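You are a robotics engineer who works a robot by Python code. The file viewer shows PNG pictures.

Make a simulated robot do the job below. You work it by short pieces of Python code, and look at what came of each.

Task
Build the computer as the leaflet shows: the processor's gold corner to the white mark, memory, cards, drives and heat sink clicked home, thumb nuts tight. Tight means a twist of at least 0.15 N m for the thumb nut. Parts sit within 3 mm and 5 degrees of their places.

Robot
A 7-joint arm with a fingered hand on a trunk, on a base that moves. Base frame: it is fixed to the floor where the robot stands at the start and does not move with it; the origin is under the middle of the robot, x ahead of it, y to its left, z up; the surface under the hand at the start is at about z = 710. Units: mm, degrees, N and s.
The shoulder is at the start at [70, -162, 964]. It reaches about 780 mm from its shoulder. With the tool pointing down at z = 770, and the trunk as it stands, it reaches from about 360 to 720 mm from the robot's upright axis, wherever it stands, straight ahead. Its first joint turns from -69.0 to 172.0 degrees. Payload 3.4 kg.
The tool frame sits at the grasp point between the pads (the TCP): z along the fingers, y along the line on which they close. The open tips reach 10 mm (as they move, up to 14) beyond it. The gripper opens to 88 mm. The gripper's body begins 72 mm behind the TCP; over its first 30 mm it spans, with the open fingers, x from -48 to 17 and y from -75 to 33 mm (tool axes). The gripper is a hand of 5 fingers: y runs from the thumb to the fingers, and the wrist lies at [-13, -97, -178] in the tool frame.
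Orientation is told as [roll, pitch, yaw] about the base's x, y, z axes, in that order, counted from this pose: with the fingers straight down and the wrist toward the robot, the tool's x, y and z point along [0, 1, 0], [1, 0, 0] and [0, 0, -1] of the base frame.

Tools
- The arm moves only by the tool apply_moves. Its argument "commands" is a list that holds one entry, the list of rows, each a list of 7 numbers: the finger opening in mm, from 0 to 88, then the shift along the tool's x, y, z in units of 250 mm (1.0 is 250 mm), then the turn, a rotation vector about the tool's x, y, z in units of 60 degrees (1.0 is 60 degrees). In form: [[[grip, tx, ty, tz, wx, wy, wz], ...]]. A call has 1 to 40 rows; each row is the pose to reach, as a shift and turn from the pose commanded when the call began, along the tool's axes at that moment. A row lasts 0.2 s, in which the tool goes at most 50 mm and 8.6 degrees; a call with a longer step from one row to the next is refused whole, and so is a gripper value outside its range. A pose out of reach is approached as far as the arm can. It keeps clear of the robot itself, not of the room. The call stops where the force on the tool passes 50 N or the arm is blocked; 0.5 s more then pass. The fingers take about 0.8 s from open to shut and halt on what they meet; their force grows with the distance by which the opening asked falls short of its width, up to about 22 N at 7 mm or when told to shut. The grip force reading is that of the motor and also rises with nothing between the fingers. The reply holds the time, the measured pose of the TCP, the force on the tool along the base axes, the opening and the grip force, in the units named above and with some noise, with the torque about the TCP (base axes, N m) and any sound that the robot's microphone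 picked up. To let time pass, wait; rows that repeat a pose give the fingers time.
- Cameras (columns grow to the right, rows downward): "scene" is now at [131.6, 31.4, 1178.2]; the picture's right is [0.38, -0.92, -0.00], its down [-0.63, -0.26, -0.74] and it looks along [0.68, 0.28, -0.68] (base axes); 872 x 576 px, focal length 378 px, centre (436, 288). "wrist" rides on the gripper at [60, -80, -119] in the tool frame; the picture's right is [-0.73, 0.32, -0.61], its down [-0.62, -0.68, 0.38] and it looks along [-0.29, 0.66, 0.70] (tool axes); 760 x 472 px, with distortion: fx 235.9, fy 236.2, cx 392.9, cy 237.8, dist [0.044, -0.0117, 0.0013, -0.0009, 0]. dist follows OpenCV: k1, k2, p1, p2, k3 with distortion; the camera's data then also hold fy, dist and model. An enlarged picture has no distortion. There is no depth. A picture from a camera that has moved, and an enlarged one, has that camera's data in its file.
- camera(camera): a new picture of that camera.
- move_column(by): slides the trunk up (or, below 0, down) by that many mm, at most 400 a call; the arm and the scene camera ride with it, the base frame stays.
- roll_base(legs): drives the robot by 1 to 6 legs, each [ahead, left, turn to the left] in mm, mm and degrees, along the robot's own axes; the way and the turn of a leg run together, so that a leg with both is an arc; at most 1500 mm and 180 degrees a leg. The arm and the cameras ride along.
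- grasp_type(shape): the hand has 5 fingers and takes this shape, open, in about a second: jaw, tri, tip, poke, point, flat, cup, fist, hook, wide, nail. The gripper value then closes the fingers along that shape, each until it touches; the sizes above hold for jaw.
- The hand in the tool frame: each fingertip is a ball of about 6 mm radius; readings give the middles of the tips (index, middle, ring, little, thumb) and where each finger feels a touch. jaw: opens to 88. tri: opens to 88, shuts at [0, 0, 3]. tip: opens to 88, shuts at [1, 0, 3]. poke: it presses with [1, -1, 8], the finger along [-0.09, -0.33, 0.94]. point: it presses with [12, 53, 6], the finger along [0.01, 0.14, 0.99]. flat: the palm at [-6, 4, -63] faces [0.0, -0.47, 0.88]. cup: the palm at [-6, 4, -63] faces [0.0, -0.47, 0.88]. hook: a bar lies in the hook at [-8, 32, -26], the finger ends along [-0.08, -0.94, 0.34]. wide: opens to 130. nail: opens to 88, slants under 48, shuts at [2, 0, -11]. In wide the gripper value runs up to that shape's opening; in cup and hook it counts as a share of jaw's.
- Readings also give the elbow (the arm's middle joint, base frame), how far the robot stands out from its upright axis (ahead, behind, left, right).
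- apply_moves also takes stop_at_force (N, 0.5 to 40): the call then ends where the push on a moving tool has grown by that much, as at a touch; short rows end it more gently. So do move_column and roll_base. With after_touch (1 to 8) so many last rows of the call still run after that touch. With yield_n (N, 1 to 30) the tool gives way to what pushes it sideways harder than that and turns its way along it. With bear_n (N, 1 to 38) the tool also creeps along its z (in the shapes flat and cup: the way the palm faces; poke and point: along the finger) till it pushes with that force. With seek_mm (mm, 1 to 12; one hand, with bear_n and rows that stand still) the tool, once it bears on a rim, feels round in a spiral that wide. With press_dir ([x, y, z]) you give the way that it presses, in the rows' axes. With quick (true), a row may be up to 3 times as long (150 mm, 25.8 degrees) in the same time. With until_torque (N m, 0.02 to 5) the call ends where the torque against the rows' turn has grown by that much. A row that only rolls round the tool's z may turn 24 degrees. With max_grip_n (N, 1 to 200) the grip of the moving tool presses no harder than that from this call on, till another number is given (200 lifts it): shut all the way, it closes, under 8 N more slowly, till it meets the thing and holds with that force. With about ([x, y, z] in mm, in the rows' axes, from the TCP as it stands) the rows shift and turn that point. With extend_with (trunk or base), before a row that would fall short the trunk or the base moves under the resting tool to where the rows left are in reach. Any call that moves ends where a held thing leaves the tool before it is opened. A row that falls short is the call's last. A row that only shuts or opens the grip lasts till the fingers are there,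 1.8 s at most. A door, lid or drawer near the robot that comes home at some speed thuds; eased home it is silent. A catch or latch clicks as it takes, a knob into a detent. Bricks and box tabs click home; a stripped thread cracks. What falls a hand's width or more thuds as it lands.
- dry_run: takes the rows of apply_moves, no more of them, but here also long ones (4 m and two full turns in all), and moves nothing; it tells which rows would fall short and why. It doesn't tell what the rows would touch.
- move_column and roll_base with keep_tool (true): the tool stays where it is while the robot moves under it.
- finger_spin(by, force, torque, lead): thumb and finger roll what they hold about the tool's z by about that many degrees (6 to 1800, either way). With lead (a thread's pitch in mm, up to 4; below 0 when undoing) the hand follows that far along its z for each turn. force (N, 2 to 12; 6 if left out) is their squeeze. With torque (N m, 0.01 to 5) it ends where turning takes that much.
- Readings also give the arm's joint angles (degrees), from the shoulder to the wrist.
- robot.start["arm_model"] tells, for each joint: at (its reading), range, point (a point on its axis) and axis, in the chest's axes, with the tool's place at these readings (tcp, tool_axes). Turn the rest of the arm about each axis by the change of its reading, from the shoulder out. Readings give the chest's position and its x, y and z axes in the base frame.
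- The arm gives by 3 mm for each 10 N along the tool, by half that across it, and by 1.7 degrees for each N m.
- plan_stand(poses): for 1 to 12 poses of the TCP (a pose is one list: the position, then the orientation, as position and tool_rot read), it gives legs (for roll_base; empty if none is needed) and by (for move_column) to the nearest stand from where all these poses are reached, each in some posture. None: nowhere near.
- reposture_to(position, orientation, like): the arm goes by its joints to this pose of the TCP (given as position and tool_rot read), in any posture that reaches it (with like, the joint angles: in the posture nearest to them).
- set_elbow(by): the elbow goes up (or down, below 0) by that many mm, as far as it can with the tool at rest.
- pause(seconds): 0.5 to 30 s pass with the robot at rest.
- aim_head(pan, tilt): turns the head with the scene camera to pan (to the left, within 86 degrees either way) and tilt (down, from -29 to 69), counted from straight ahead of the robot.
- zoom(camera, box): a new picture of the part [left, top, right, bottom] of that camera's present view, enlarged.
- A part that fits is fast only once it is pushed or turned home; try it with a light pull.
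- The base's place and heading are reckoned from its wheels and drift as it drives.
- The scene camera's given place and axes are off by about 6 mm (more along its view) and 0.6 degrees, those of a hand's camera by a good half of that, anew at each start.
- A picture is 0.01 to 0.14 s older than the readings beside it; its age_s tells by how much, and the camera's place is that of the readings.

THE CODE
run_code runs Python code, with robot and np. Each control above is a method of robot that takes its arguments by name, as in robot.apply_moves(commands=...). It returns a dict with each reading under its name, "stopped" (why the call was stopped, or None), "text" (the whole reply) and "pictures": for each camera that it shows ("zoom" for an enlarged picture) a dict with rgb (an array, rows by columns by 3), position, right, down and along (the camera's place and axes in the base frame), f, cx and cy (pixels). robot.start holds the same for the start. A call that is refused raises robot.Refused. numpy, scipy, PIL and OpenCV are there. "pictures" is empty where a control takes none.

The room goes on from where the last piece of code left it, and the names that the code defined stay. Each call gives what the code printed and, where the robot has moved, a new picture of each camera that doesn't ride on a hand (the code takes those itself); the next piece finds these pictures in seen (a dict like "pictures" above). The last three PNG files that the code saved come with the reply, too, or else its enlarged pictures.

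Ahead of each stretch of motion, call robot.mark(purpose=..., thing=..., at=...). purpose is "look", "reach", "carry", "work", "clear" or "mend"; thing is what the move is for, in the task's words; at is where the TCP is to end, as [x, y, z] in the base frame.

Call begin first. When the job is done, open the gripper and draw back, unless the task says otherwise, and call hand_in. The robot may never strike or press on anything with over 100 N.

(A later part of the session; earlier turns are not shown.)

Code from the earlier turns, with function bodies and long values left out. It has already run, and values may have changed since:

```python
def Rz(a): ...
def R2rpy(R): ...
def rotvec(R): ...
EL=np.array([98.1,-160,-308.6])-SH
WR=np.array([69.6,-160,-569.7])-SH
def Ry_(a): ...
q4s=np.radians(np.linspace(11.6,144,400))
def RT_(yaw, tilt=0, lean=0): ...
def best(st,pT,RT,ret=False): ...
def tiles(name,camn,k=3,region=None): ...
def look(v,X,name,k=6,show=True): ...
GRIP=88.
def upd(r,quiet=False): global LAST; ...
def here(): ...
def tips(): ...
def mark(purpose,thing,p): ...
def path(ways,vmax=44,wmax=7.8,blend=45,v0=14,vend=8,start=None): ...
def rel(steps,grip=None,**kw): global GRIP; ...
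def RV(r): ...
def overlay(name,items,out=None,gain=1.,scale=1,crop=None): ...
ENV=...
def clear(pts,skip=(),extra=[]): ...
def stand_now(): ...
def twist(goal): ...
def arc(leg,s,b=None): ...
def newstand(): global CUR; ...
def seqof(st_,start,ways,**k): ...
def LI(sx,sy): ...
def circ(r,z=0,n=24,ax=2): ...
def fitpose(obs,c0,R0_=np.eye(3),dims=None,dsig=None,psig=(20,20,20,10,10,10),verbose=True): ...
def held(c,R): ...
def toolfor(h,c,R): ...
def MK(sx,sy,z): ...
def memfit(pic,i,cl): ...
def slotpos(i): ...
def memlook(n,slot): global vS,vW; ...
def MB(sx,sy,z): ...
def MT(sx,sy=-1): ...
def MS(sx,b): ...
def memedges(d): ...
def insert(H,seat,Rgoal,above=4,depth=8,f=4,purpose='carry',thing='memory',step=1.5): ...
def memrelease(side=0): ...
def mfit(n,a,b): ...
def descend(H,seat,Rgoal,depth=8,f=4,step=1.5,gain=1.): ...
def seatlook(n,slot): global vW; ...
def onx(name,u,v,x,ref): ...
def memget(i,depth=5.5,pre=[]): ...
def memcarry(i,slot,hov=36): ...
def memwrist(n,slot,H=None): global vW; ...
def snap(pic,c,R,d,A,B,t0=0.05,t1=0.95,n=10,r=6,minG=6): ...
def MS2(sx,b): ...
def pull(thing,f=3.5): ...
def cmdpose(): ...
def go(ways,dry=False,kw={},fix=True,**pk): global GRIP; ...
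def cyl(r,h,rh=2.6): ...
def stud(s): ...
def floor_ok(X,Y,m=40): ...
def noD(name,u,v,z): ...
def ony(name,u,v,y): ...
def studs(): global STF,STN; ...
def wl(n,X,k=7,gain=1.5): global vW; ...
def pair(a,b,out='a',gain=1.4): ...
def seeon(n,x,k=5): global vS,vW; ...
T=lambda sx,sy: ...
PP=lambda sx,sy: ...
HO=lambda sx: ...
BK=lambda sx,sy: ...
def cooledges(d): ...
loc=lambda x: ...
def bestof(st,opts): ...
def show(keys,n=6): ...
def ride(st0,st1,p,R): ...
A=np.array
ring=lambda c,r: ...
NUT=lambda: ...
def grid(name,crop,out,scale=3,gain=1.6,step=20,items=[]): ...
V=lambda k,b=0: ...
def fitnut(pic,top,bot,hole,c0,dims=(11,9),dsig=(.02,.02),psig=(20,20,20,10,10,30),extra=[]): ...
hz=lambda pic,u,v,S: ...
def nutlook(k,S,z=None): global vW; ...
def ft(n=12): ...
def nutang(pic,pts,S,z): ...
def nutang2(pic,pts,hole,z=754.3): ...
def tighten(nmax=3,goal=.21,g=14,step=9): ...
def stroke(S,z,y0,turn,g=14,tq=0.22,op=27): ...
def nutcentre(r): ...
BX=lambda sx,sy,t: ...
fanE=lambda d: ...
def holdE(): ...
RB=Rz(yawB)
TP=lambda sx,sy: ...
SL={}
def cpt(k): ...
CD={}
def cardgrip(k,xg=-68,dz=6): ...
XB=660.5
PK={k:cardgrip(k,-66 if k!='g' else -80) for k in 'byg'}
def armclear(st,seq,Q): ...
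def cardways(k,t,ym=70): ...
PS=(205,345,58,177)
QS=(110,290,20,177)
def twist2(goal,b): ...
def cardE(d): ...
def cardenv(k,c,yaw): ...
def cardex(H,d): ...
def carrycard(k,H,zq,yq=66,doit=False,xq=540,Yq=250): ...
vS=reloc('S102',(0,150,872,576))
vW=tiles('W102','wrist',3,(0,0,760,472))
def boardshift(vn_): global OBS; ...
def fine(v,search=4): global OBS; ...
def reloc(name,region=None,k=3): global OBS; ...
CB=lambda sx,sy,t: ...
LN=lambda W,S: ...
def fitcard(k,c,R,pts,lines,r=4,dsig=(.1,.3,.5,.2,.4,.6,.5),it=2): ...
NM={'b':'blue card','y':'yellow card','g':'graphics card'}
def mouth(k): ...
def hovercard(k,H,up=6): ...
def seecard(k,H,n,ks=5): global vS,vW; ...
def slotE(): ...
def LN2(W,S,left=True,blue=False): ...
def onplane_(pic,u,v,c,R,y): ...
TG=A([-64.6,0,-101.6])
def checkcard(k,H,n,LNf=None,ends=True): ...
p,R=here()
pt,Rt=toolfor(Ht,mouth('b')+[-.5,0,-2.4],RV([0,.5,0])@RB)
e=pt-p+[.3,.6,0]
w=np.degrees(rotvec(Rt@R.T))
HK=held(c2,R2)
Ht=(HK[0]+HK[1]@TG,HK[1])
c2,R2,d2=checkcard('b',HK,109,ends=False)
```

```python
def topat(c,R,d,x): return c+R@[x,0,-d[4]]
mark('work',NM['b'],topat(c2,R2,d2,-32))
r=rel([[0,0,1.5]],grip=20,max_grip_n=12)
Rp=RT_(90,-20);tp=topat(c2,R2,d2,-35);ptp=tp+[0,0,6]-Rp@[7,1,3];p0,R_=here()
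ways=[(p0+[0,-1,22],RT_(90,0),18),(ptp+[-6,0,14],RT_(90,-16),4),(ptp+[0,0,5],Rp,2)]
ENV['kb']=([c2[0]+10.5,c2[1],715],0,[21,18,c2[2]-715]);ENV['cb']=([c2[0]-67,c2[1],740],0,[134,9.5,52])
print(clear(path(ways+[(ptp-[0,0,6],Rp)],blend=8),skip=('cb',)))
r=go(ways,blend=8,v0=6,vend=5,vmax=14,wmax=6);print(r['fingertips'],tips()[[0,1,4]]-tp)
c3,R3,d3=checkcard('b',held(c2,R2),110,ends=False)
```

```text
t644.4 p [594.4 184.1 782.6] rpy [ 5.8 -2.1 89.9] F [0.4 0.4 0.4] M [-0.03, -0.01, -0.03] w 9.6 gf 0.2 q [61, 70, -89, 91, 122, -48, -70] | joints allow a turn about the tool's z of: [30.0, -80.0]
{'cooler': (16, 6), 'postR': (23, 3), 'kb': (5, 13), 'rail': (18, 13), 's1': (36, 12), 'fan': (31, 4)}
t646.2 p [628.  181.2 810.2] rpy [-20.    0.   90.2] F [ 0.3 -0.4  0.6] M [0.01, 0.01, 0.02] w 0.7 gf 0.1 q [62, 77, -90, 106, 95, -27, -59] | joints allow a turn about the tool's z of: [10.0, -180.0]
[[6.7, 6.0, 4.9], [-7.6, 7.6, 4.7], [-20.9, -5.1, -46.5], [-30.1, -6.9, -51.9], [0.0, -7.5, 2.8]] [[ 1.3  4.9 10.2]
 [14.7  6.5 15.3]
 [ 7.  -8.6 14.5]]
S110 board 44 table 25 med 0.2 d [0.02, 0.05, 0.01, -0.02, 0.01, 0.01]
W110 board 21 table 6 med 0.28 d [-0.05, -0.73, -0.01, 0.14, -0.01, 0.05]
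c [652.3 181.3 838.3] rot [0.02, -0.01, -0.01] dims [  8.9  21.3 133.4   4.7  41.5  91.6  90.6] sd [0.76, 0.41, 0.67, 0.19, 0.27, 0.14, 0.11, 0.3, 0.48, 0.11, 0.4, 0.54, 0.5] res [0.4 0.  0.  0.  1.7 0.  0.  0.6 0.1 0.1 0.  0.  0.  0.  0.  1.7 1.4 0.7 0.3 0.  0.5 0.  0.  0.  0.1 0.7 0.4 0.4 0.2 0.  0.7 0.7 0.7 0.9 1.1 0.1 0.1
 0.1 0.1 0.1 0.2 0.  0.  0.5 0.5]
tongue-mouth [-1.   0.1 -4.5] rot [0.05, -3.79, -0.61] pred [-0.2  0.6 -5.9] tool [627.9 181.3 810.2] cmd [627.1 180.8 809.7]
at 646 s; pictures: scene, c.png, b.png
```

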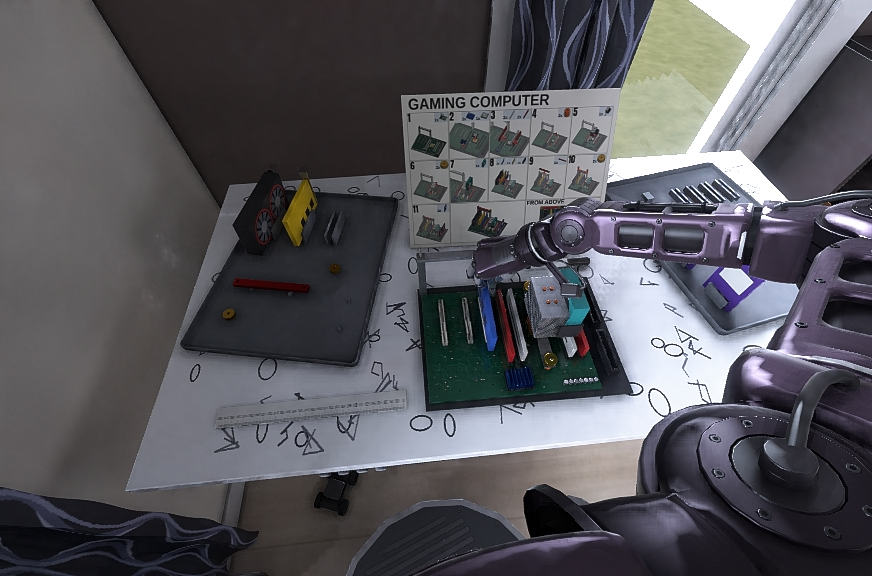

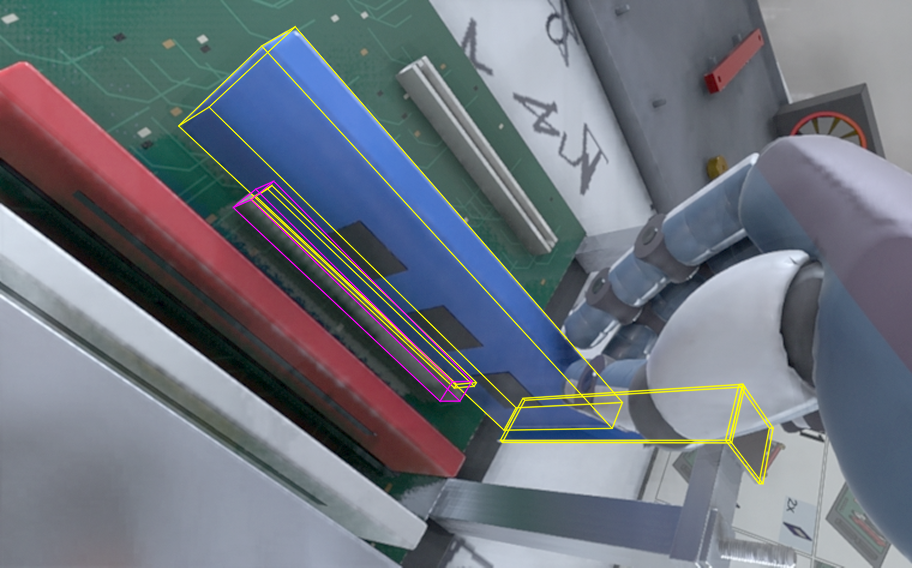

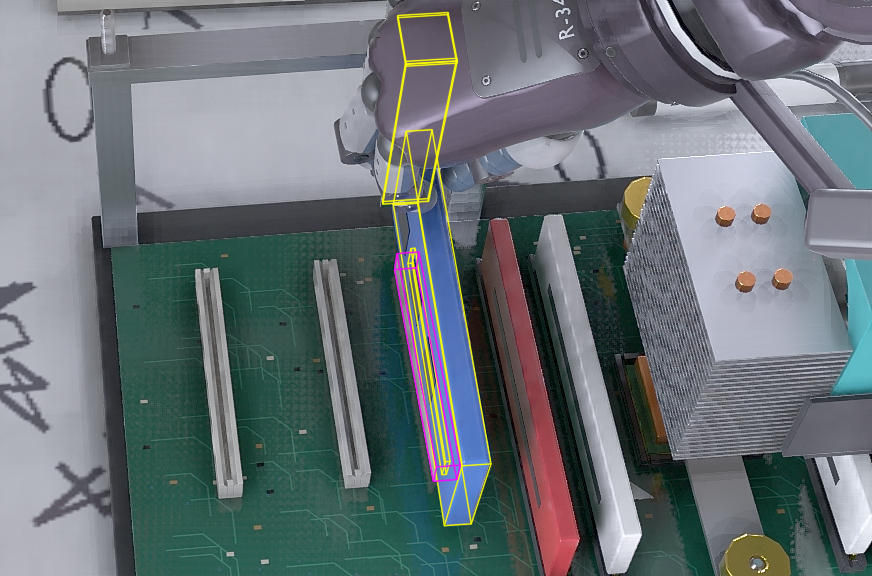

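```python
tp=topat(c3,R3,d3,-33);e=tp-tips()[0];print(e)
mark('work',NM['b'],here()[0]+[0,-5,-11])
r=rel([[0,e[1]*.9,0]]+[[0,e[1]*.9,-z] for z in np.arange(1.3,22,1.3)],stop_at_force=18);print(r['fingertips'])
c4,R4,d4=checkcard('b',held(c3,R3),111,ends=False)
```

```text
[-1.1 -5.5 -8.6]
t649.5 p [631.  174.8 805.1] rpy [-20.8  -0.7  90. ] F [ 1.1 -2.3  6. ] M [0.03, 0.03, -0.02] w 1.7 gf 0.0 q [61, 77, -89, 105, 98, -26, -63] | touch: [[12.9, 15.5, 10.6], -, -, -, -] ; joints allow a turn about the tool's z of: [10.0, -180.0] ; heard: snap ; stopped in row 14: the force on the tool changed by as much as was asked; the commanded pose now lies on the row's line, as far along as the tool got
[[9.0, 13.1, 5.3], [-7.6, 7.6, 4.7], [-20.9, -5.1, -46.5], [-30.1, -6.9, -51.9], [0.0, -8.1, 3.0]]
S111 board 44 table 25 med 0.23 d [0.01, 0.04, -0.01, -0.01, 0.01, 0.01]
W111 board 19 table 6 med 0.22 d [0.18, -0.06, 0.27, 0.01, 0.07, 0.06]
c [659.3 184.2 831.5] rot [0.15, 0.18, 0.1] dims [  8.9  21.4 134.1   5.   41.6  91.5  90.6] sd [0.57, 0.28, 0.65, 0.3, 0.25, 0.14, 0.1, 0.29, 0.35, 0.17, 0.4, 0.48, 0.5] res [0.4 0.4 0.4 1.7 1.3 0.6 0.  0.  0.  0.  0.2 0.1 0.1 0.6 0.8 0.6 0.4 0.7 1.5 1.6 0.2 0.  0.2 0.3 1.4 0.7 0.4 0.4 0.4 0.6 0.1 0.3 1.3 1.4 0.3 0.3]
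tongue-mouth [-1.   0.6 -7. ] rot [-1.06, 0.12, -0.19] pred [-0.9  0.1 -4.5] tool [631.  174.8 805.1] cmd [630.5 176.5 802.7]
at 650 s; pictures: scene, c.png, b.png
```

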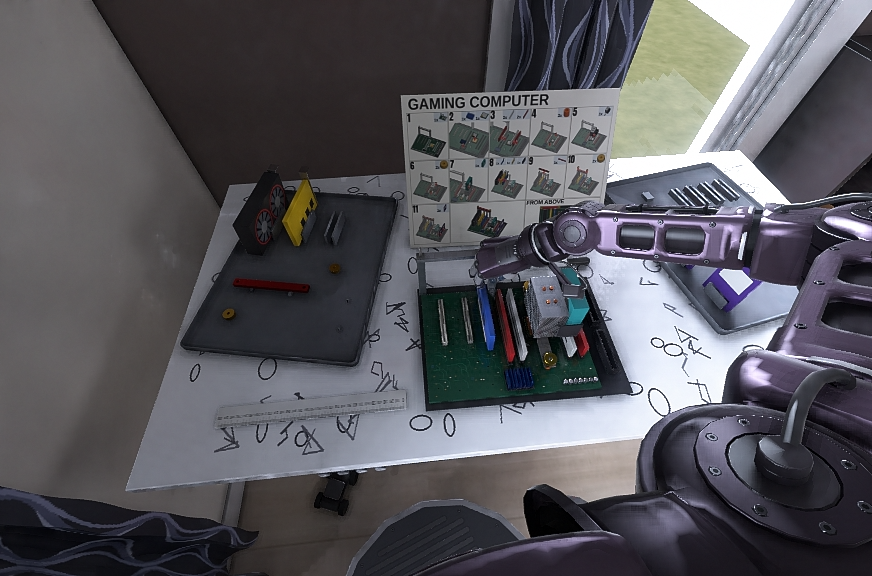

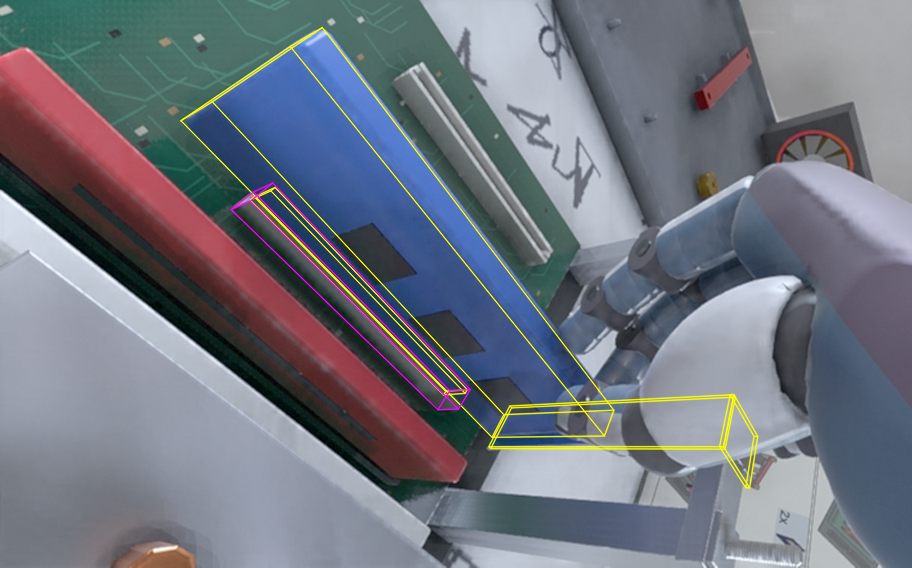

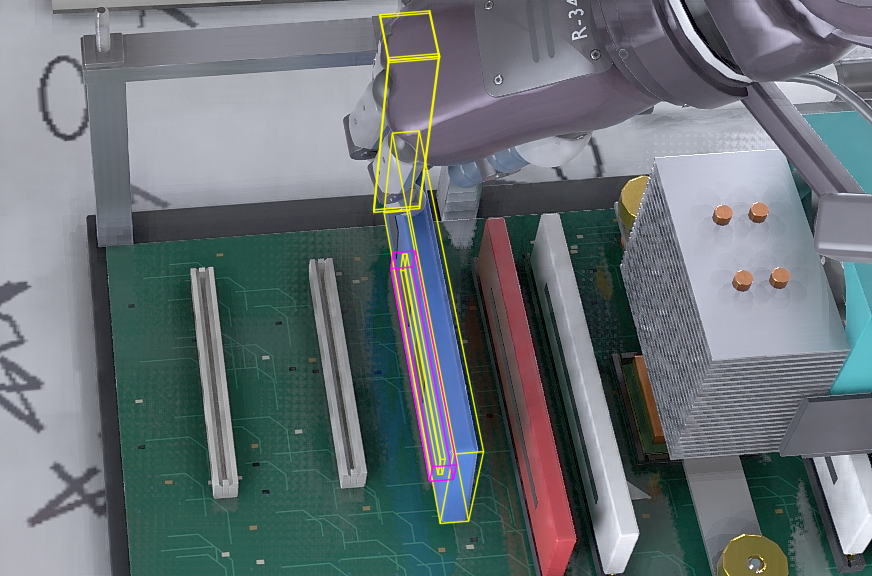

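```python
seatb=A([659.6,182.4,831.3]);ENV['kb']=([670,182.4,715],0,[21,18,116]);ENV['cb']=([592.6,182.4,740],0,[134,9.5,50])
p0,R_=here();g=A([606,183.0,784.5]);Rg=RT_(90,-12)
ways=[(p0+[-2,1,9],R_,6),(g+[4,0,21],RT_(90,-14),24),(g,Rg,22)]
print(clear(path(ways,blend=5),skip=('cb',)))
mark('work',NM['b'],g)
go(ways,blend=5,v0=5,vend=5,vmax=9,wmax=4)
r=rel([[0,0,0]],grip=0,max_grip_n=11)
ok=pull(NM['b'])
```

```text
{'postR': (27, 13), 'kb': (18, 13), 'cooler': (11, 6), 'rail': (26, 13), 'fan': (32, 4), 's1': (26, 12), 's2': (35, 12)}
t651.2 p [606.4 181.9 784.6] rpy [-12.1   0.3  90. ] F [ 0.6 -0.5  0.6] M [-0.0, -0.01, 0.02] w 20.7 gf 0.2 q [59, 75, -89, 104, 102, -31, -61] | joints allow a turn about the tool's z of: [10.0, -190.0]
t652.3 p [606.5 183.  783.7] rpy [-12.1   0.3  90.1] F [-0.2  2.   0.1] M [-0.0, 0.02, 0.01] w 5.0 gf 11.1 q [59, 75, -89, 104, 101, -31, -61] | mean force: [-0.38, 0.63, -0.05] ; touch: [[8.4, 4.4, 3.4], [-7.9, 3.6, 3.0], -, -, [-0.5, -6.8, 2.2]] ; joints allow a turn about the tool's z of: [10.0, -190.0]
t653.4 p [606.5 182.8 783.9] rpy [-12.1   0.2  90. ] F [-2.   0.9 -0.1] M [0.04, -0.0, -0.01] w 5.0 gf 11.4 q [59, 75, -89, 104, 101, -31, -61] | touch: [[7.3, 3.5, 4.2], [-8.5, 4.5, 2.0], -, -, [-0.1, -5.5, 1.8]] ; joints allow a turn about the tool's z of: [10.0, -190.0] ; stopped in row 3: the force on the tool changed by as much as was asked; the commanded pose now lies on the row's line, as far along as the tool got
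pull dz 0.2 holds True
at 653 s; pictures: scene
```

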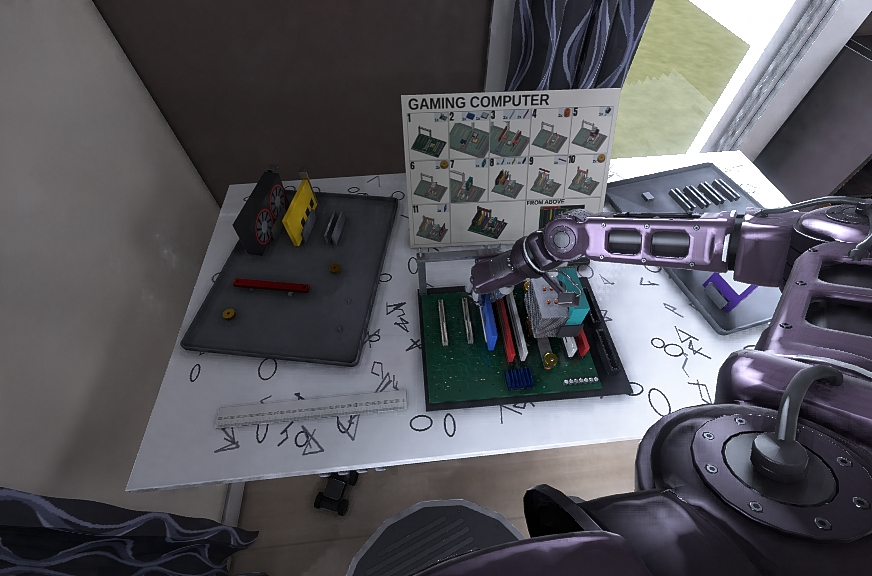

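```python
def tocard(k,prev,n,op,t=-5,xg=-64.):
    global vS,vW
    p0,R_=here();mid_=A([565,max(p0[1]+35,225),max(850,p0[2]+52)]);Rm=RT_(66,t);st0=stand_now();leg=twist(PS[:3])
    ways=[(p0+[-2,0,30],R_),(mid_,Rm)];rd=[ride(st0,tuple(arc(leg,s))+(177,),mid_,Rm) for s in np.linspace(0,1,25)]
    cl=clear(rd);print(clear(path(ways,blend=14),skip=('c'+prev,)),cl,np.round(rd[-1][0]));assert min([v[0] for v in cl.values()]+[99])>12
    mark('clear',NM[prev],mid_);rel([[0,0,0]],grip=op);go(ways,blend=14,v0=8)
    PK[k]=cardgrip(k,xg);mark('reach',NM[k],PK[k])
    r=robot.roll_base(legs=[twist(PS[:3])]);newstand();upd(r)
    r=upd(robot.aim_head(pan=-48,tilt=50),True);vS=reloc('S%d'%n,(0,150,872,576))
def hoverpick(k,n,op,t=-5,up=22):
    global vW
    Ra=RT_(79,t);ways=[(PK[k]+[-70,0,62],RT_(82,t),op),(PK[k]+[-3,0,46],Ra,op),(PK[k]+[0,0,up],Ra,op)]
    print(clear(path(ways+[(PK[k],Ra)],blend=25),skip=('c'+k,)));go(ways,blend=25)
    vW=tiles('W%d'%n,'wrist',3,(0,0,760,472));fine(vW);look(vW,PK[k]+[-5,0,-25],'W%da'%n,1.8,False);overlay('W%da'%n,[(CD[k][0],CD[k][1],cardE(CD[k][2]))],'a',1.7)
tocard('y','b',112,22)
hoverpick('y',113,30)
```

```text
{'cooler': (24, 6), 'postR': (37, 3), 'kb': (26, 13), 'rail': (33, 13)} {} [602. 575. 854.]
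t654.7 p [606.4 182.1 785.4] rpy [-12.2   0.3  90. ] F [-0.3  0.4  1. ] M [-0.04, 0.0, -0.01] w 23.0 gf 0.0 q [59, 75, -89, 104, 102, -31, -61] | mean force: [-0.59, 0.19, -0.72] ; joints allow a turn about the tool's z of: [10.0, -190.0]
t656.5 p [564.  225.1 850.3] rpy [-4.8  0.2 65.8] F [-0.9 -0.  -0.9] M [0.02, -0.02, -0.02] w 23.3 gf 0.0 q [64, 78, -85, 126, 64, -40, 7] | joints allow a turn about the tool's z of: [50.0, -200.0]
t658.8 p [599.4 575.3 850.9] rpy [ -4.9   0.3 105. ] F [ 0.   0.7 -0.3] M [0.01, 0.03, 0.0] w 23.3 gf 0.1 q [64, 78, -85, 126, 64, -40, 7] | 
S112 board 1 table 16 med 0.18 d [0.0, 0.03, 0.04, -0.03, 0.01, -0.0]
base [203.3 338.4  58.6] tool [600.6 572.1 850.8] [ -4.9   0.3 104.6]
{'cg': (21, 10), 'ky': (28, 13)}
t662.9 p [889.6 546.3 814. ] rpy [-5.  -0.3 79.2] F [ 0.5 -0.8 -0.1] M [0.03, 0.01, 0.0] w 30.8 gf 0.1 q [62, 67, -78, 58, 111, -40, -46] | joints allow a turn about the tool's z of: [10.0, -20.0]
W113 board 0 table 0 med None d [0.0, 0.0, 0.0, 0.0, 0.0, 0.0]
at 663 s; pictures: scene, a.png
```

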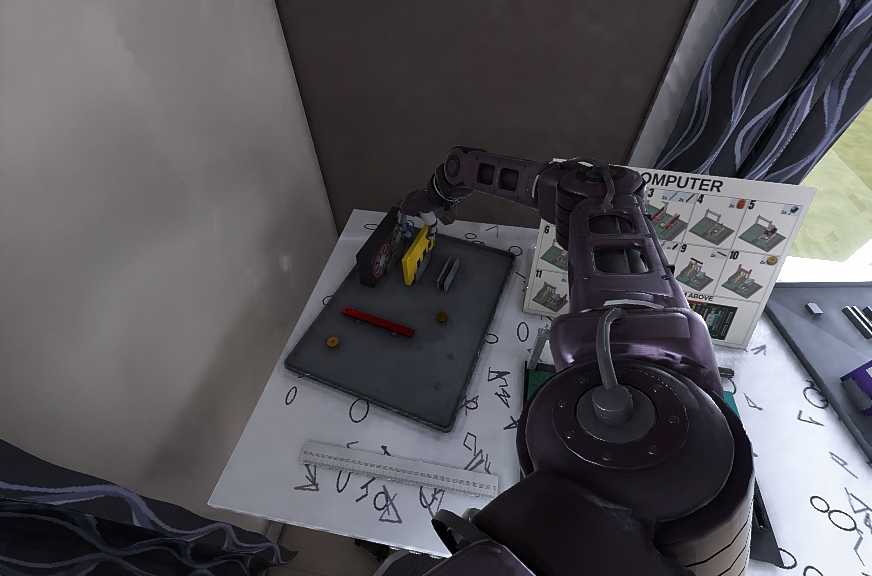

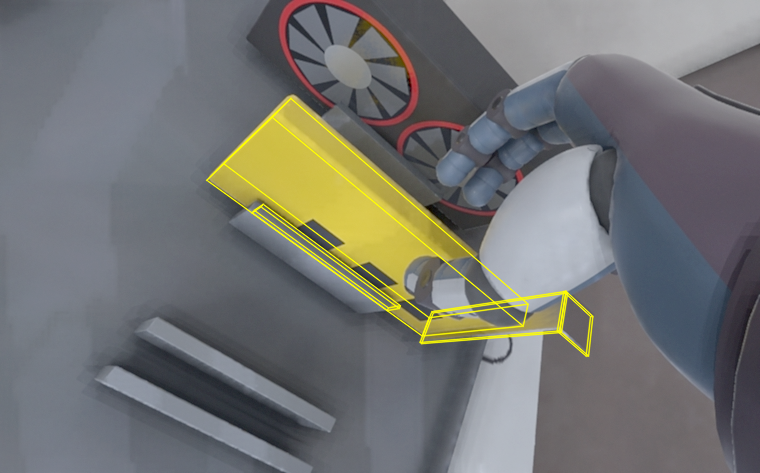

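```python
k='y';Ra=RT_(79,-5);mark('reach',NM[k],PK[k])
go([(PK[k]+[0,.5,-1.5],Ra,26)],vend=4,v0=8)
r=rel([[0,0,0]],grip=0,max_grip_n=12);print(r['fingertips'])
c,R_c,d=CD[k];print([np.round(R_c.T@(t-c),1) for t in tips()[[0,1,4]]]);HK=held(c,R_c)
carrycard('y',HK,848,xq=535,Yq=275)
```

```text
t663.8 p [888.8 546.1 789.7] rpy [-5.1  0.3 79.3] F [-0.6 -0.6  0.2] M [0.02, 0.0, -0.01] w 26.9 gf 0.1 q [59, 64, -77, 54, 113, -38, -49] | joints allow a turn about the tool's z of: [10.0, -20.0]
t665.1 p [889.3 547.2 791. ] rpy [-5.2  0.2 79.3] F [-0.2 -1.   0.4] M [0.02, -0.05, -0.02] w 6.9 gf 12.3 q [59, 64, -77, 54, 113, -38, -49] | mean force: [0.07, -0.15, 0.07] ; touch: [[7.3, 5.3, 3.1], [-7.1, 6.0, 3.3], -, -, [0.0, -6.6, 3.4]] ; joints allow a turn about the tool's z of: [10.0, -20.0]
[[6.4, 9.1, 3.3], [-6.5, 8.9, 3.7], [-19.2, -6.3, -48.1], [-30.0, -7.0, -54.0], [-0.1, -11.2, 3.4]]
[array([-69.8,  10.3, -30.5]), array([-56.9,  10.2, -29.6]), array([-63.1, -10. , -30.6])]
[547. 593. 843.] [ -5.2   0.  104.6] lift {'cg': (27, 9)} ride {'postL': (39, 32)} dp -50 None [160.8 306.3  39.3]
at 665 s; pictures: scene
```

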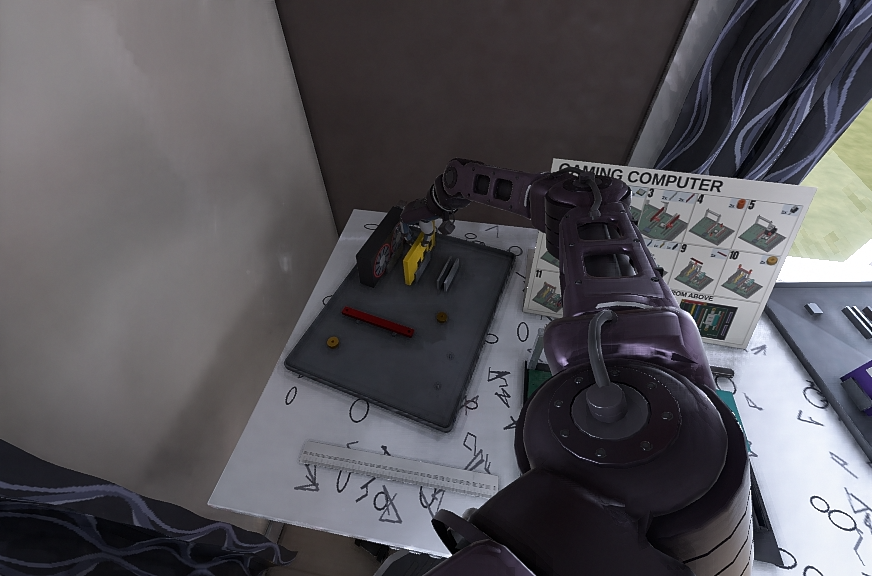

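```python
d=CD['y'][2].copy();d[3]=6.5;d[4]=19;CD['y']=(CD['y'][0],CD['y'][1],d)
for xq,Yq,yq in [(548,275,72),(552,275,80),(555,268,85),(548,262,76)]: carrycard('y',HK,844,xq=xq,Yq=Yq,yq=yq)
```

```text
[557. 601. 839.] [ -5.2   0.  110.6] lift {'cg': (27, 9)} ride {'postL': (27, 31)} dp -50 None [160.8 306.3  39.3]
[560. 604. 839.] [ -5.2   0.  118.6] lift {'cg': (27, 9)} ride {'postL': (24, 31), 'rail': (38, 36)} dp -50 None [160.8 306.3  39.3]
[567. 600. 839.] [ -5.2   0.  123.6] lift {'cg': (28, 9)} ride {'postL': (21, 31), 'rail': (33, 36)} dp -50 None [160.8 306.3  39.3]
[565. 591. 839.] [ -5.2   0.  114.6] lift {'cg': (28, 9)} ride {'postL': (24, 31), 'rail': (37, 36)} dp -50 None [160.8 306.3  39.3]
at 665 s; pictures: none, as the robot has not moved
```

```python
st0=stand_now();print(st0);p0,R_=here();a=ride(QS,st0,A([545,268,844.]),RT_(70,-5))
ways=[(p0+[0,0,52],R_),(A([(p0[0]+a[0][0])/2,(p0[1]+a[0][1])/2,843]),RT_(94,-5)),a]
print([(np.round(p).astype(int).tolist(),round(best(s_,p,R))) for s_,p,R in seqof(st0,(p0,R_),ways)])
go(ways,dry=True,blend=22,v0=6,vmax=38)
pt,Rt=toolfor(HK,A([XB-6,SL['y'][0][1],830.5+24]),RB);print(pt,R2rpy(Rt),[(np.round(p).astype(int).tolist(),round(best(s_,p,R))) for s_,p,R in seqof(QS,(A([545,268,844.]),RT_(70,-5)),[(pt+[-8,8,8],Rt),(pt,Rt)])])
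```

```text
(np.float64(205.1215635151412), np.float64(339.9882892117524), np.float64(58.550374665655816), np.float64(172.0999999999999))
[([889, 547, 791], -50), ([887, 548, 833], -50), ([849, 553, 843], -50), ([808, 559, 843], -50), ([766, 565, 843], -50), ([725, 570, 843], -50), ([683, 576, 842], -50), ([642, 582, 841], -50), ([600, 588, 840], -50), ([559, 594, 839], -50)]
13 rows: every row is in reach
[590.8 215.5 827.6] [-5.7 -1.9 90.3] [([545, 268, 844], -50), ([559, 252, 841], -50), ([573, 235, 838], -50), ([591, 215, 828], -50)]
at 665 s; pictures: scene
```

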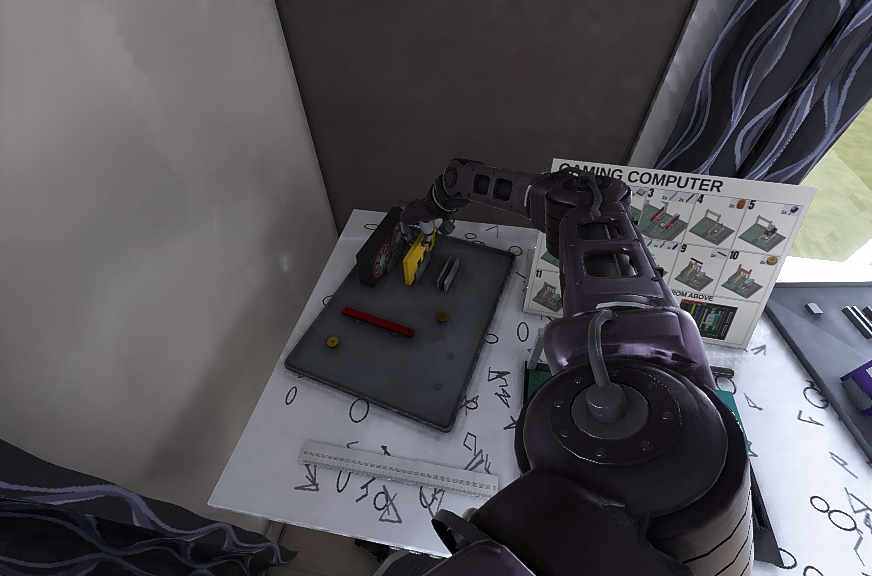

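```python
d4=A([np.linalg.norm(EL+Ry_(-q)@(WR-EL)) for q in q4s]);print(d4[[0,-1]])
import types
used=set()
def names(co):
    s=set(co.co_names)
    for c_ in co.co_consts:
        if isinstance(c_,types.CodeType): s|=names(c_)
    return s
for n_,f_ in list(globals().items()):
    if isinstance(f_,types.FunctionType) and f_.__code__.co_filename.startswith('code') and int(f_.__code__.co_filename[4:])<123 and f_.__name__!='<lambda>':
        used|={(x_) for x_ in names(f_.__code__) if x_ in globals() and not callable(globals()[x_]) and not isinstance(globals()[x_],types.ModuleType)}
print(sorted(used))
for xq,Yq,yq in [(540,270,68),(545,268,75)]: carrycard('y',HK,846,xq=xq,Yq=Yq,yq=yq)
```

```text
[572.9 234.9]
['BC', 'BD', 'BOBS', 'BR', 'CAL', 'CSIG', 'CUR', 'EL', 'ENV', 'FLOOR', 'GRIP', 'HAND', 'JA', 'JP', 'LAST', 'LM', 'LP', 'MC', 'MD', 'OBS', 'P', 'PLANES', 'PSI', 'Q0', 'QR', 'R0', 'R1', 'R2', 'Rz0', 'SH', 'STANDS', 'STF', 'STN', 'TC0', 'TL', 'TR0', 'TY', 'VIEWS', 'VSIG', 'W', 'WR', 'WT', 'ZPRI', 'd4', 'q4s', 'robot', 'stick', 'vS', 'vW', 'x']
[554. 592. 841.] [ -5.2   0.  106.6] lift {'cg': (27, 9)} ride {'postL': (33, 32)} dp 13.817485960377537 64 [160.8 306.3  39.3]
[559. 594. 841.] [ -5.2   0.  113.6] lift {'cg': (27, 9)} ride {'postL': (29, 31)} dp 17.28176444365861 64 [160.8 306.3  39.3]
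at 665 s; pictures: none, as the robot has not moved
```

```python
carrycard('y',HK,846,xq=543,Yq=268,yq=72,doit=True)
r=upd(robot.aim_head(pan=-25,tilt=54),True)
vS=reloc('S114',(0,150,872,576))
c1,R1=seecard('y',HK,115,4)
E=[(c1,R1,cardE(CD['y'][2]))];overlay('W115a',E,'a',1.5,1.3);overlay('S115a',E,'b',1.5)
```

```text
[557. 593. 841.] [ -5.2   0.  110.6] lift {'cg': (27, 9)} ride {'postL': (30, 31)} dp 15.789685592477744 64 [160.8 306.3  39.3]
t668.8 p [558.4 592.4 841.4] rpy [ -4.7  -0.  110.3] F [ 0.6  0.4 -1.1] M [0.02, 0.0, -0.02] w 7.0 gf 12.2 q [64, 72, -86, 128, 59, -43, 11] | touch: [[6.2, 5.7, 2.8], [-7.9, 4.8, 2.5], -, -, [0.7, -6.3, 2.9]] ; joints allow a turn about the tool's z of: [50.0, -210.0]
[[6.4, 9.1, 3.3], [-8.3, 8.4, 2.8], [-21.5, -4.3, -55.1], [-31.3, -4.3, -59.1], [0.1, -9.7, 2.1]]
t671.2 p [544.7 264.7 841.9] rpy [-4.7  0.  71.2] F [ 0.7 -1.1 -0.5] M [-0.0, -0.04, -0.01] w 7.0 gf 11.9 q [64, 72, -86, 128, 58, -43, 11] | touch: [[6.7, 6.1, 2.9], [-7.9, 5.0, 3.3], -, -, [-0.4, -6.6, 2.7]]
[[6.4, 9.1, 3.3], [-8.3, 8.4, 2.8], [-21.5, -4.3, -55.1], [-31.3, -4.3, -59.1], [0.1, -9.7, 2.1]]
S114 board 32 table 24 med 0.17 d [0.0, 0.02, 0.03, 0.01, -0.01, 0.0]
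base [112.  293.   19.9] tool [544.2 268.3 842.2] [-4.7 -0.1 71.5]
S115 board 35 table 23 med 0.24 d [0.01, 0.03, 0.05, 0.01, -0.01, 0.0]
W115 board 31 table 9 med 0.25 d [0.36, -0.34, -0.43, 0.05, 0.05, -0.03]
at 672 s; pictures: scene, a.png, b.png
```

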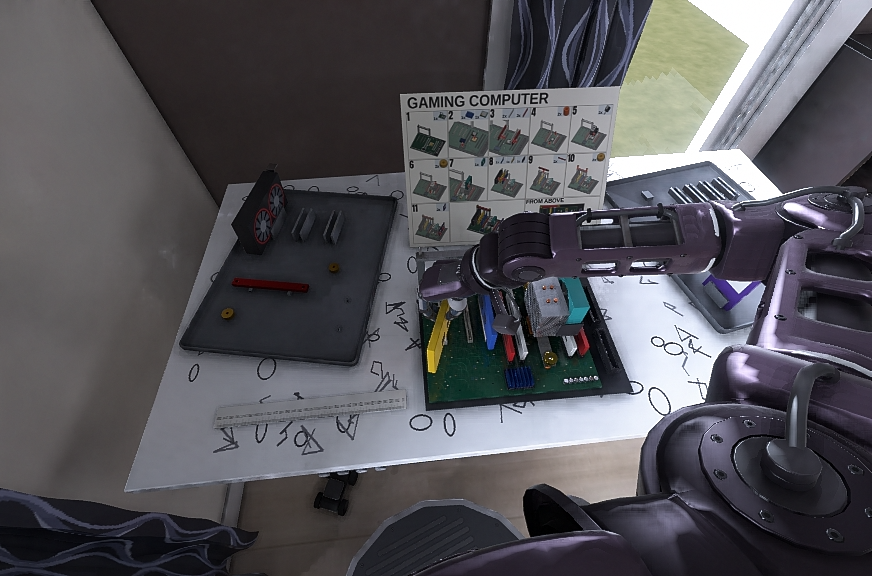

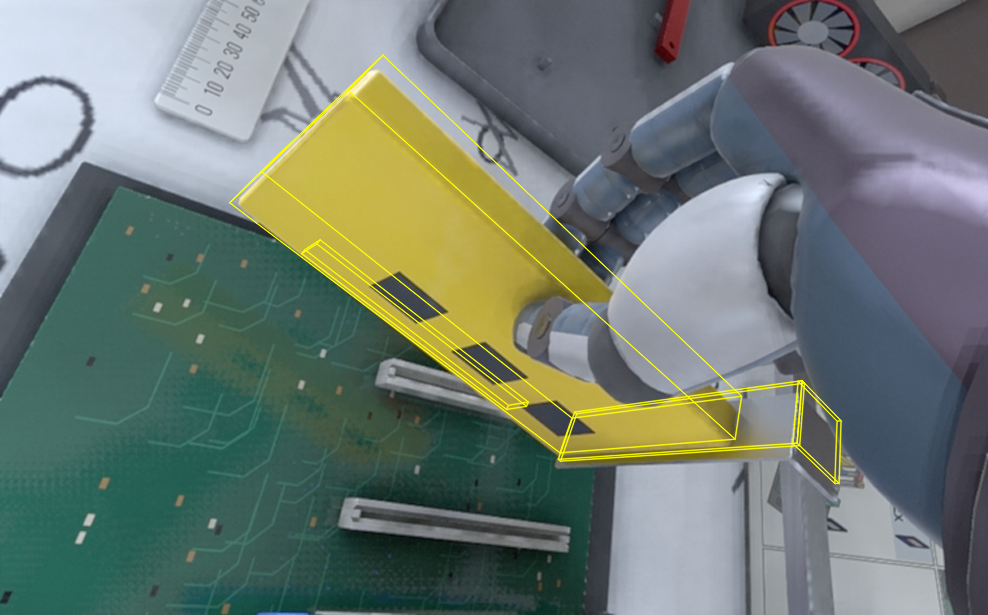

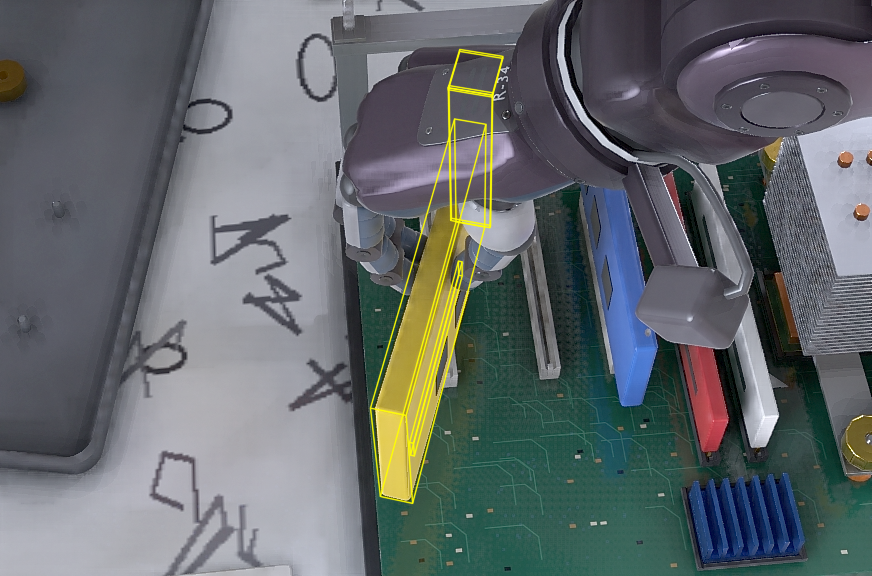

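```python
pts=[('W115a',608.5,353,cpt('NR')),('W115a',642,386,cpt('FR')),('W115a',427.7,358.5,cpt('Bot'))]
c1,R1,_=fitpose(pts+[('W115a',288.5,52,CB(-1,1,1)),('W115a',182,155,CB(-1,-1,0)),('S115a',376,409,CB(-1,1,1)),('S115a',403,414,CB(-1,-1,1)),('S115a',409,502,CB(-1,-1,0))],c1,R1,dims=CD['y'][2],dsig=(.1,.3,.5,.5,1,.6,.5))
c2,R2,d2=fitcard('y',c1,R1,pts,LN('W115a','S115a'),r=5,dsig=(.1,.3,.5,.5,1,.6,.5),it=3)
p,R=here();HK=held(c2,R2);print(HK[0],np.degrees(rotvec(Rz(-R2rpy(R)[2]+90)@R2)))
overlay('W115a',[(c2,R2,cardE(d2))],'a',1.5,1.5,(140,30,700,410));overlay('S115a',[(c2,R2,cardE(d2))],'b',1.6,1.6,(330,30,560,530))
```

```text
c [603.9 243.8 866.7] rot [1.02, -0.74, -1.25] dims [  8.9  20.9 134.5   5.   19.1  91.6  91. ] sd [0.66, 0.21, 0.44, 0.18, 0.26, 0.16, 0.1, 0.3, 0.43, 0.26, 0.63, 0.52, 0.41] res [0.4 1.  0.5 1.6 0.1 1.5 3.1 2. ]
c [604.4 244.  866.3] rot [-0.02, -0.01, 0.02] dims [  8.9  20.9 135.    5.8  19.1  89.9  91.5] sd [0.81, 0.21, 0.52, 0.17, 0.3, 0.13, 0.13, 0.31, 0.59, 0.16, 0.38, 0.55, 0.38] res [0.1 1.6 3.1 0.4 0.6 0.1 0.1 0.2 0.3 0.2 0.2 0.2 0.2 0.1 0.1 0.1 0.1 0.1 2.4 1.3 0.4 2.7 0.  0.9 0.9 0.4 0.8 2.1 0.8 0.8 0.8 0.8 1.1 0.2 0.5 0.8 0.3
 0.5 0.1 0.  0.  0. ]
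[-66.9  -4.3 -18.7] [-0.8  0.4 -1.6]
at 672 s; pictures: a.png, b.png
```

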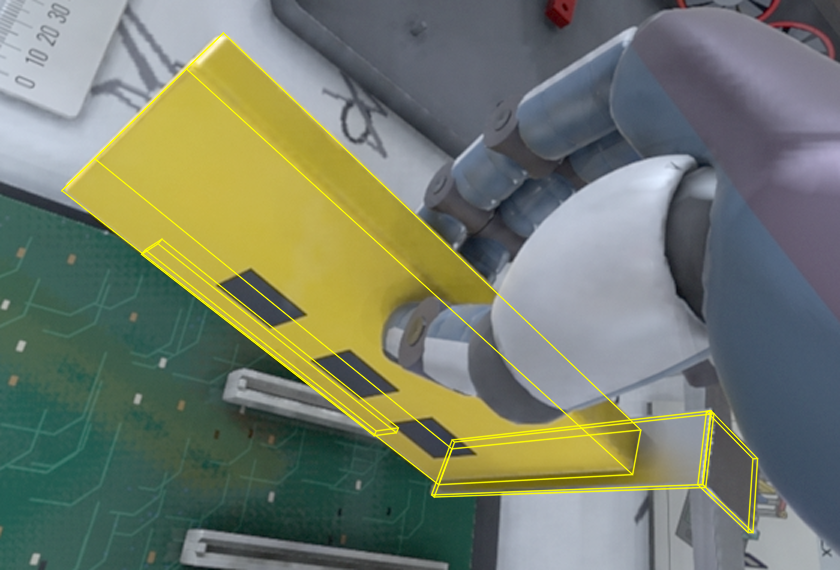

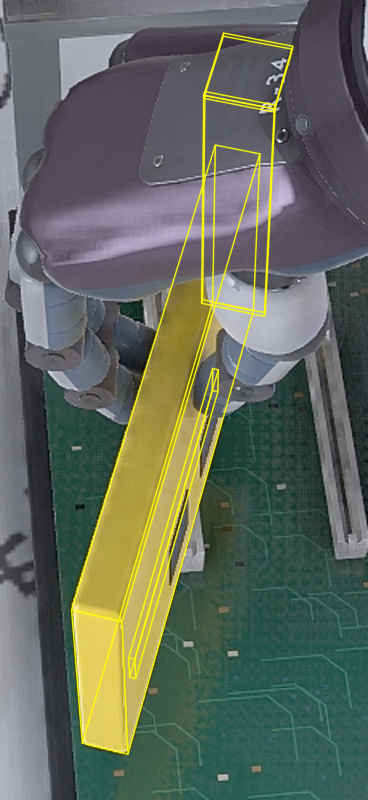

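```python
CD['y']=(CD['y'][0],CD['y'][1],d2)
def mouth(k): return A([594.5,SL[k][0][1],737.1])
r=hovercard('y',HK,up=5);print(r['fingertips'])
def LN3(W,S):
    return LN2(W,S)+[(W,cpt('NR'),cpt('FR'),.15,.85)]
c2,R2,d2=checkcard('y',HK,116,LN3,ends=False)
look(vS,A([670,200,838.]),'S116t',10,False);overlay('S116t',[(c2,R2,cardE(d2)[12:24]),(seatb,RB,cardE(CD['b'][2])[12:24])],'a',1.6)
```

```text
{'cb': (16, 35), 'rail': (6, 38), 'kb': (12, 38)}
t674.0 p [595.1 216.7 818.4] rpy [-5.3 -0.8 91.1] F [ 0.1  0.2 -0.2] M [-0.01, 0.03, 0.02] w 7.6 gf 12.0 q [64, 73, -86, 106, 104, -41, -54] | touch: [[7.4, 4.4, 3.0], [-7.1, 4.7, 2.0], -, -, [-0.5, -6.7, 2.1]] ; joints allow a turn about the tool's z of: [20.0, -160.0]
[[6.4, 9.1, 3.3], [-7.2, 8.0, 2.6], [-21.5, -4.3, -55.1], [-31.3, -4.3, -59.1], [-0.6, -11.4, 2.1]]
S116 board 42 table 24 med 0.18 d [0.06, 0.03, 0.08, 0.02, 0.02, 0.0]
W116 board 19 table 12 med 0.19 d [0.54, 0.15, -0.23, -0.0, 0.08, -0.04]
c [659.5 214.2 844.3] rot [0.04, 0.01, -0.02] dims [  8.8  22.7 135.1   6.   19.5  90.   91.5] sd [0.44, 0.2, 0.28, 0.13, 0.17, 0.08, 0.15, 0.49, 0.34, 0.13, 0.39, 0.43, 0.5] res [0.2 0.2 0.3 0.2 0.3 0.5 1.8 0.1 0.1 0.5 0.5 2.2 1.5 0.3 2.2 0.1 0.4 0.4 0.7 1.1 0.3 0.3 0.3 0.4 0.  0.6 0.8 0.8 1.1 1.1 1.8 1.8 1.5 1.3 1.1 0.  0.3
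 0.  0.9 0.7 0.7 0.5 0.9 0.7 0.2 1.9 0.5 1.4 0.9 0.  0.  0.  0.5 0.5]
tongue-mouth [0.7 0.7 5.5] rot [0.06, -0.16, -0.41] pred [ 1.8 -0.6  4.2] tool [595.5 216.6 818.4] cmd [594.7 217.2 819.3]
at 674 s; pictures: scene, c.png, b.png, a.png
```

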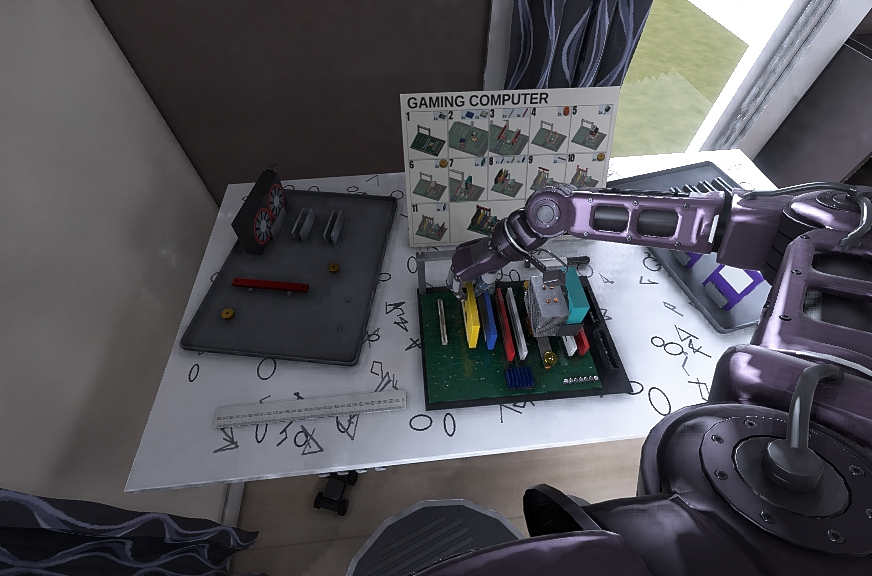

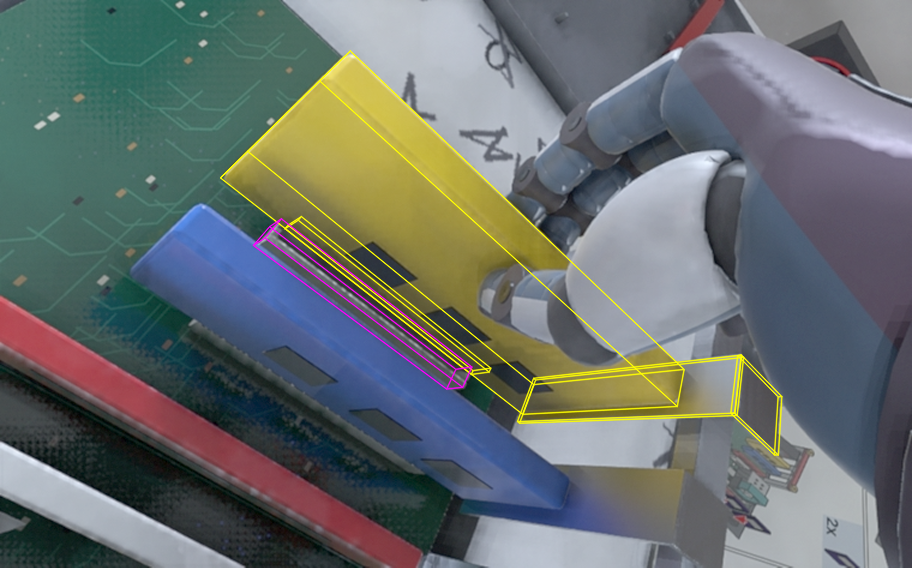

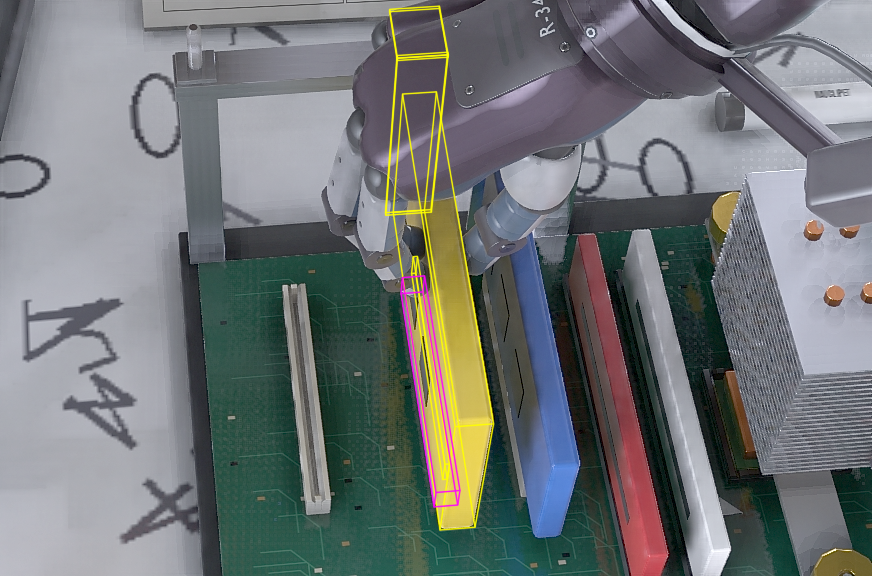

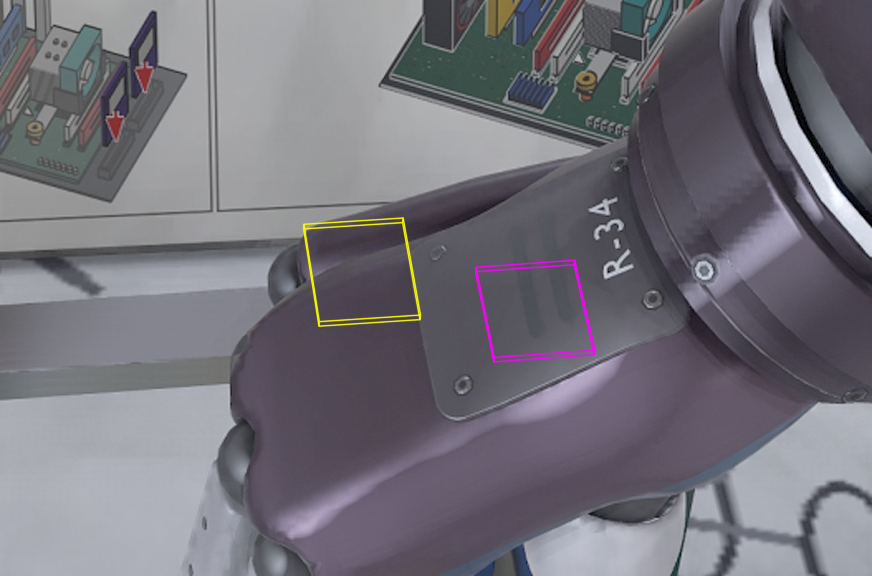

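```python
import inspect
print(GRIP,here(),c2,R2,d2)
```

```text
0.0 (array([595.5, 216.6, 818.4]), array([[-1. , -0. ,  0.1],
       [-0. ,  1. ,  0. ],
       [-0.1,  0. , -1. ]])) [659.5 214.2 844.3] [[ 1.  0. -0.]
 [-0.  1. -0.]
 [ 0.  0.  1.]] [  8.8  22.7 135.1   6.   19.5  90.   91.5]
at 674 s; pictures: none, as the robot has not moved
```

```python
np.set_printoptions(precision=2,suppress=True)
HK=held(c2,R2)
c3,R3,d3=checkcard('y',HK,117,LN3)
```

```text
S117 board 41 table 24 med 0.18 d [0.05, 0.05, 0.02, 0.0, 0.02, 0.01]
W117 board 19 table 12 med 0.15 d [0.48, 0.08, -0.23, 0.01, 0.07, -0.03]
c [659.84 214.37 844.06] rot [0.03, 0.02, 0.02] dims [  8.91  22.56 135.28   6.02  19.85  89.93  91.5 ] sd [0.42, 0.17, 0.25, 0.13, 0.18, 0.08, 0.1, 0.5, 0.31, 0.13, 0.42, 0.42, 0.5] res [0.5 0.1 0.  0.4 0.5 0.7 0.7 0.7 0.1 0.1 1.3 0.8 3.3 0.1 0.9 0.1 0.  0.8 0.8 1.5 0.3 0.3 0.4 0.  0.  1.  1.3 1.3 1.3 1.4 1.9 1.9 1.4 1.4 1.2 0.2 0.2
 0.  0.5 1.  0.8 0.5 0.5 0.5 0.3 1.7 2.1 2.1 0.3 0.7 0.7 1.2 0.3 0.3 0.2 0.3]
tongue-mouth [0.89 0.72 5.26] rot [0.01, -0.09, -0.32] pred [0.85 0.68 5.45] tool [595.64 216.53 818.4 ] cmd [594.82 217.16 819.26]
at 674 s; pictures: scene, c.png, a.png, b.png
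```

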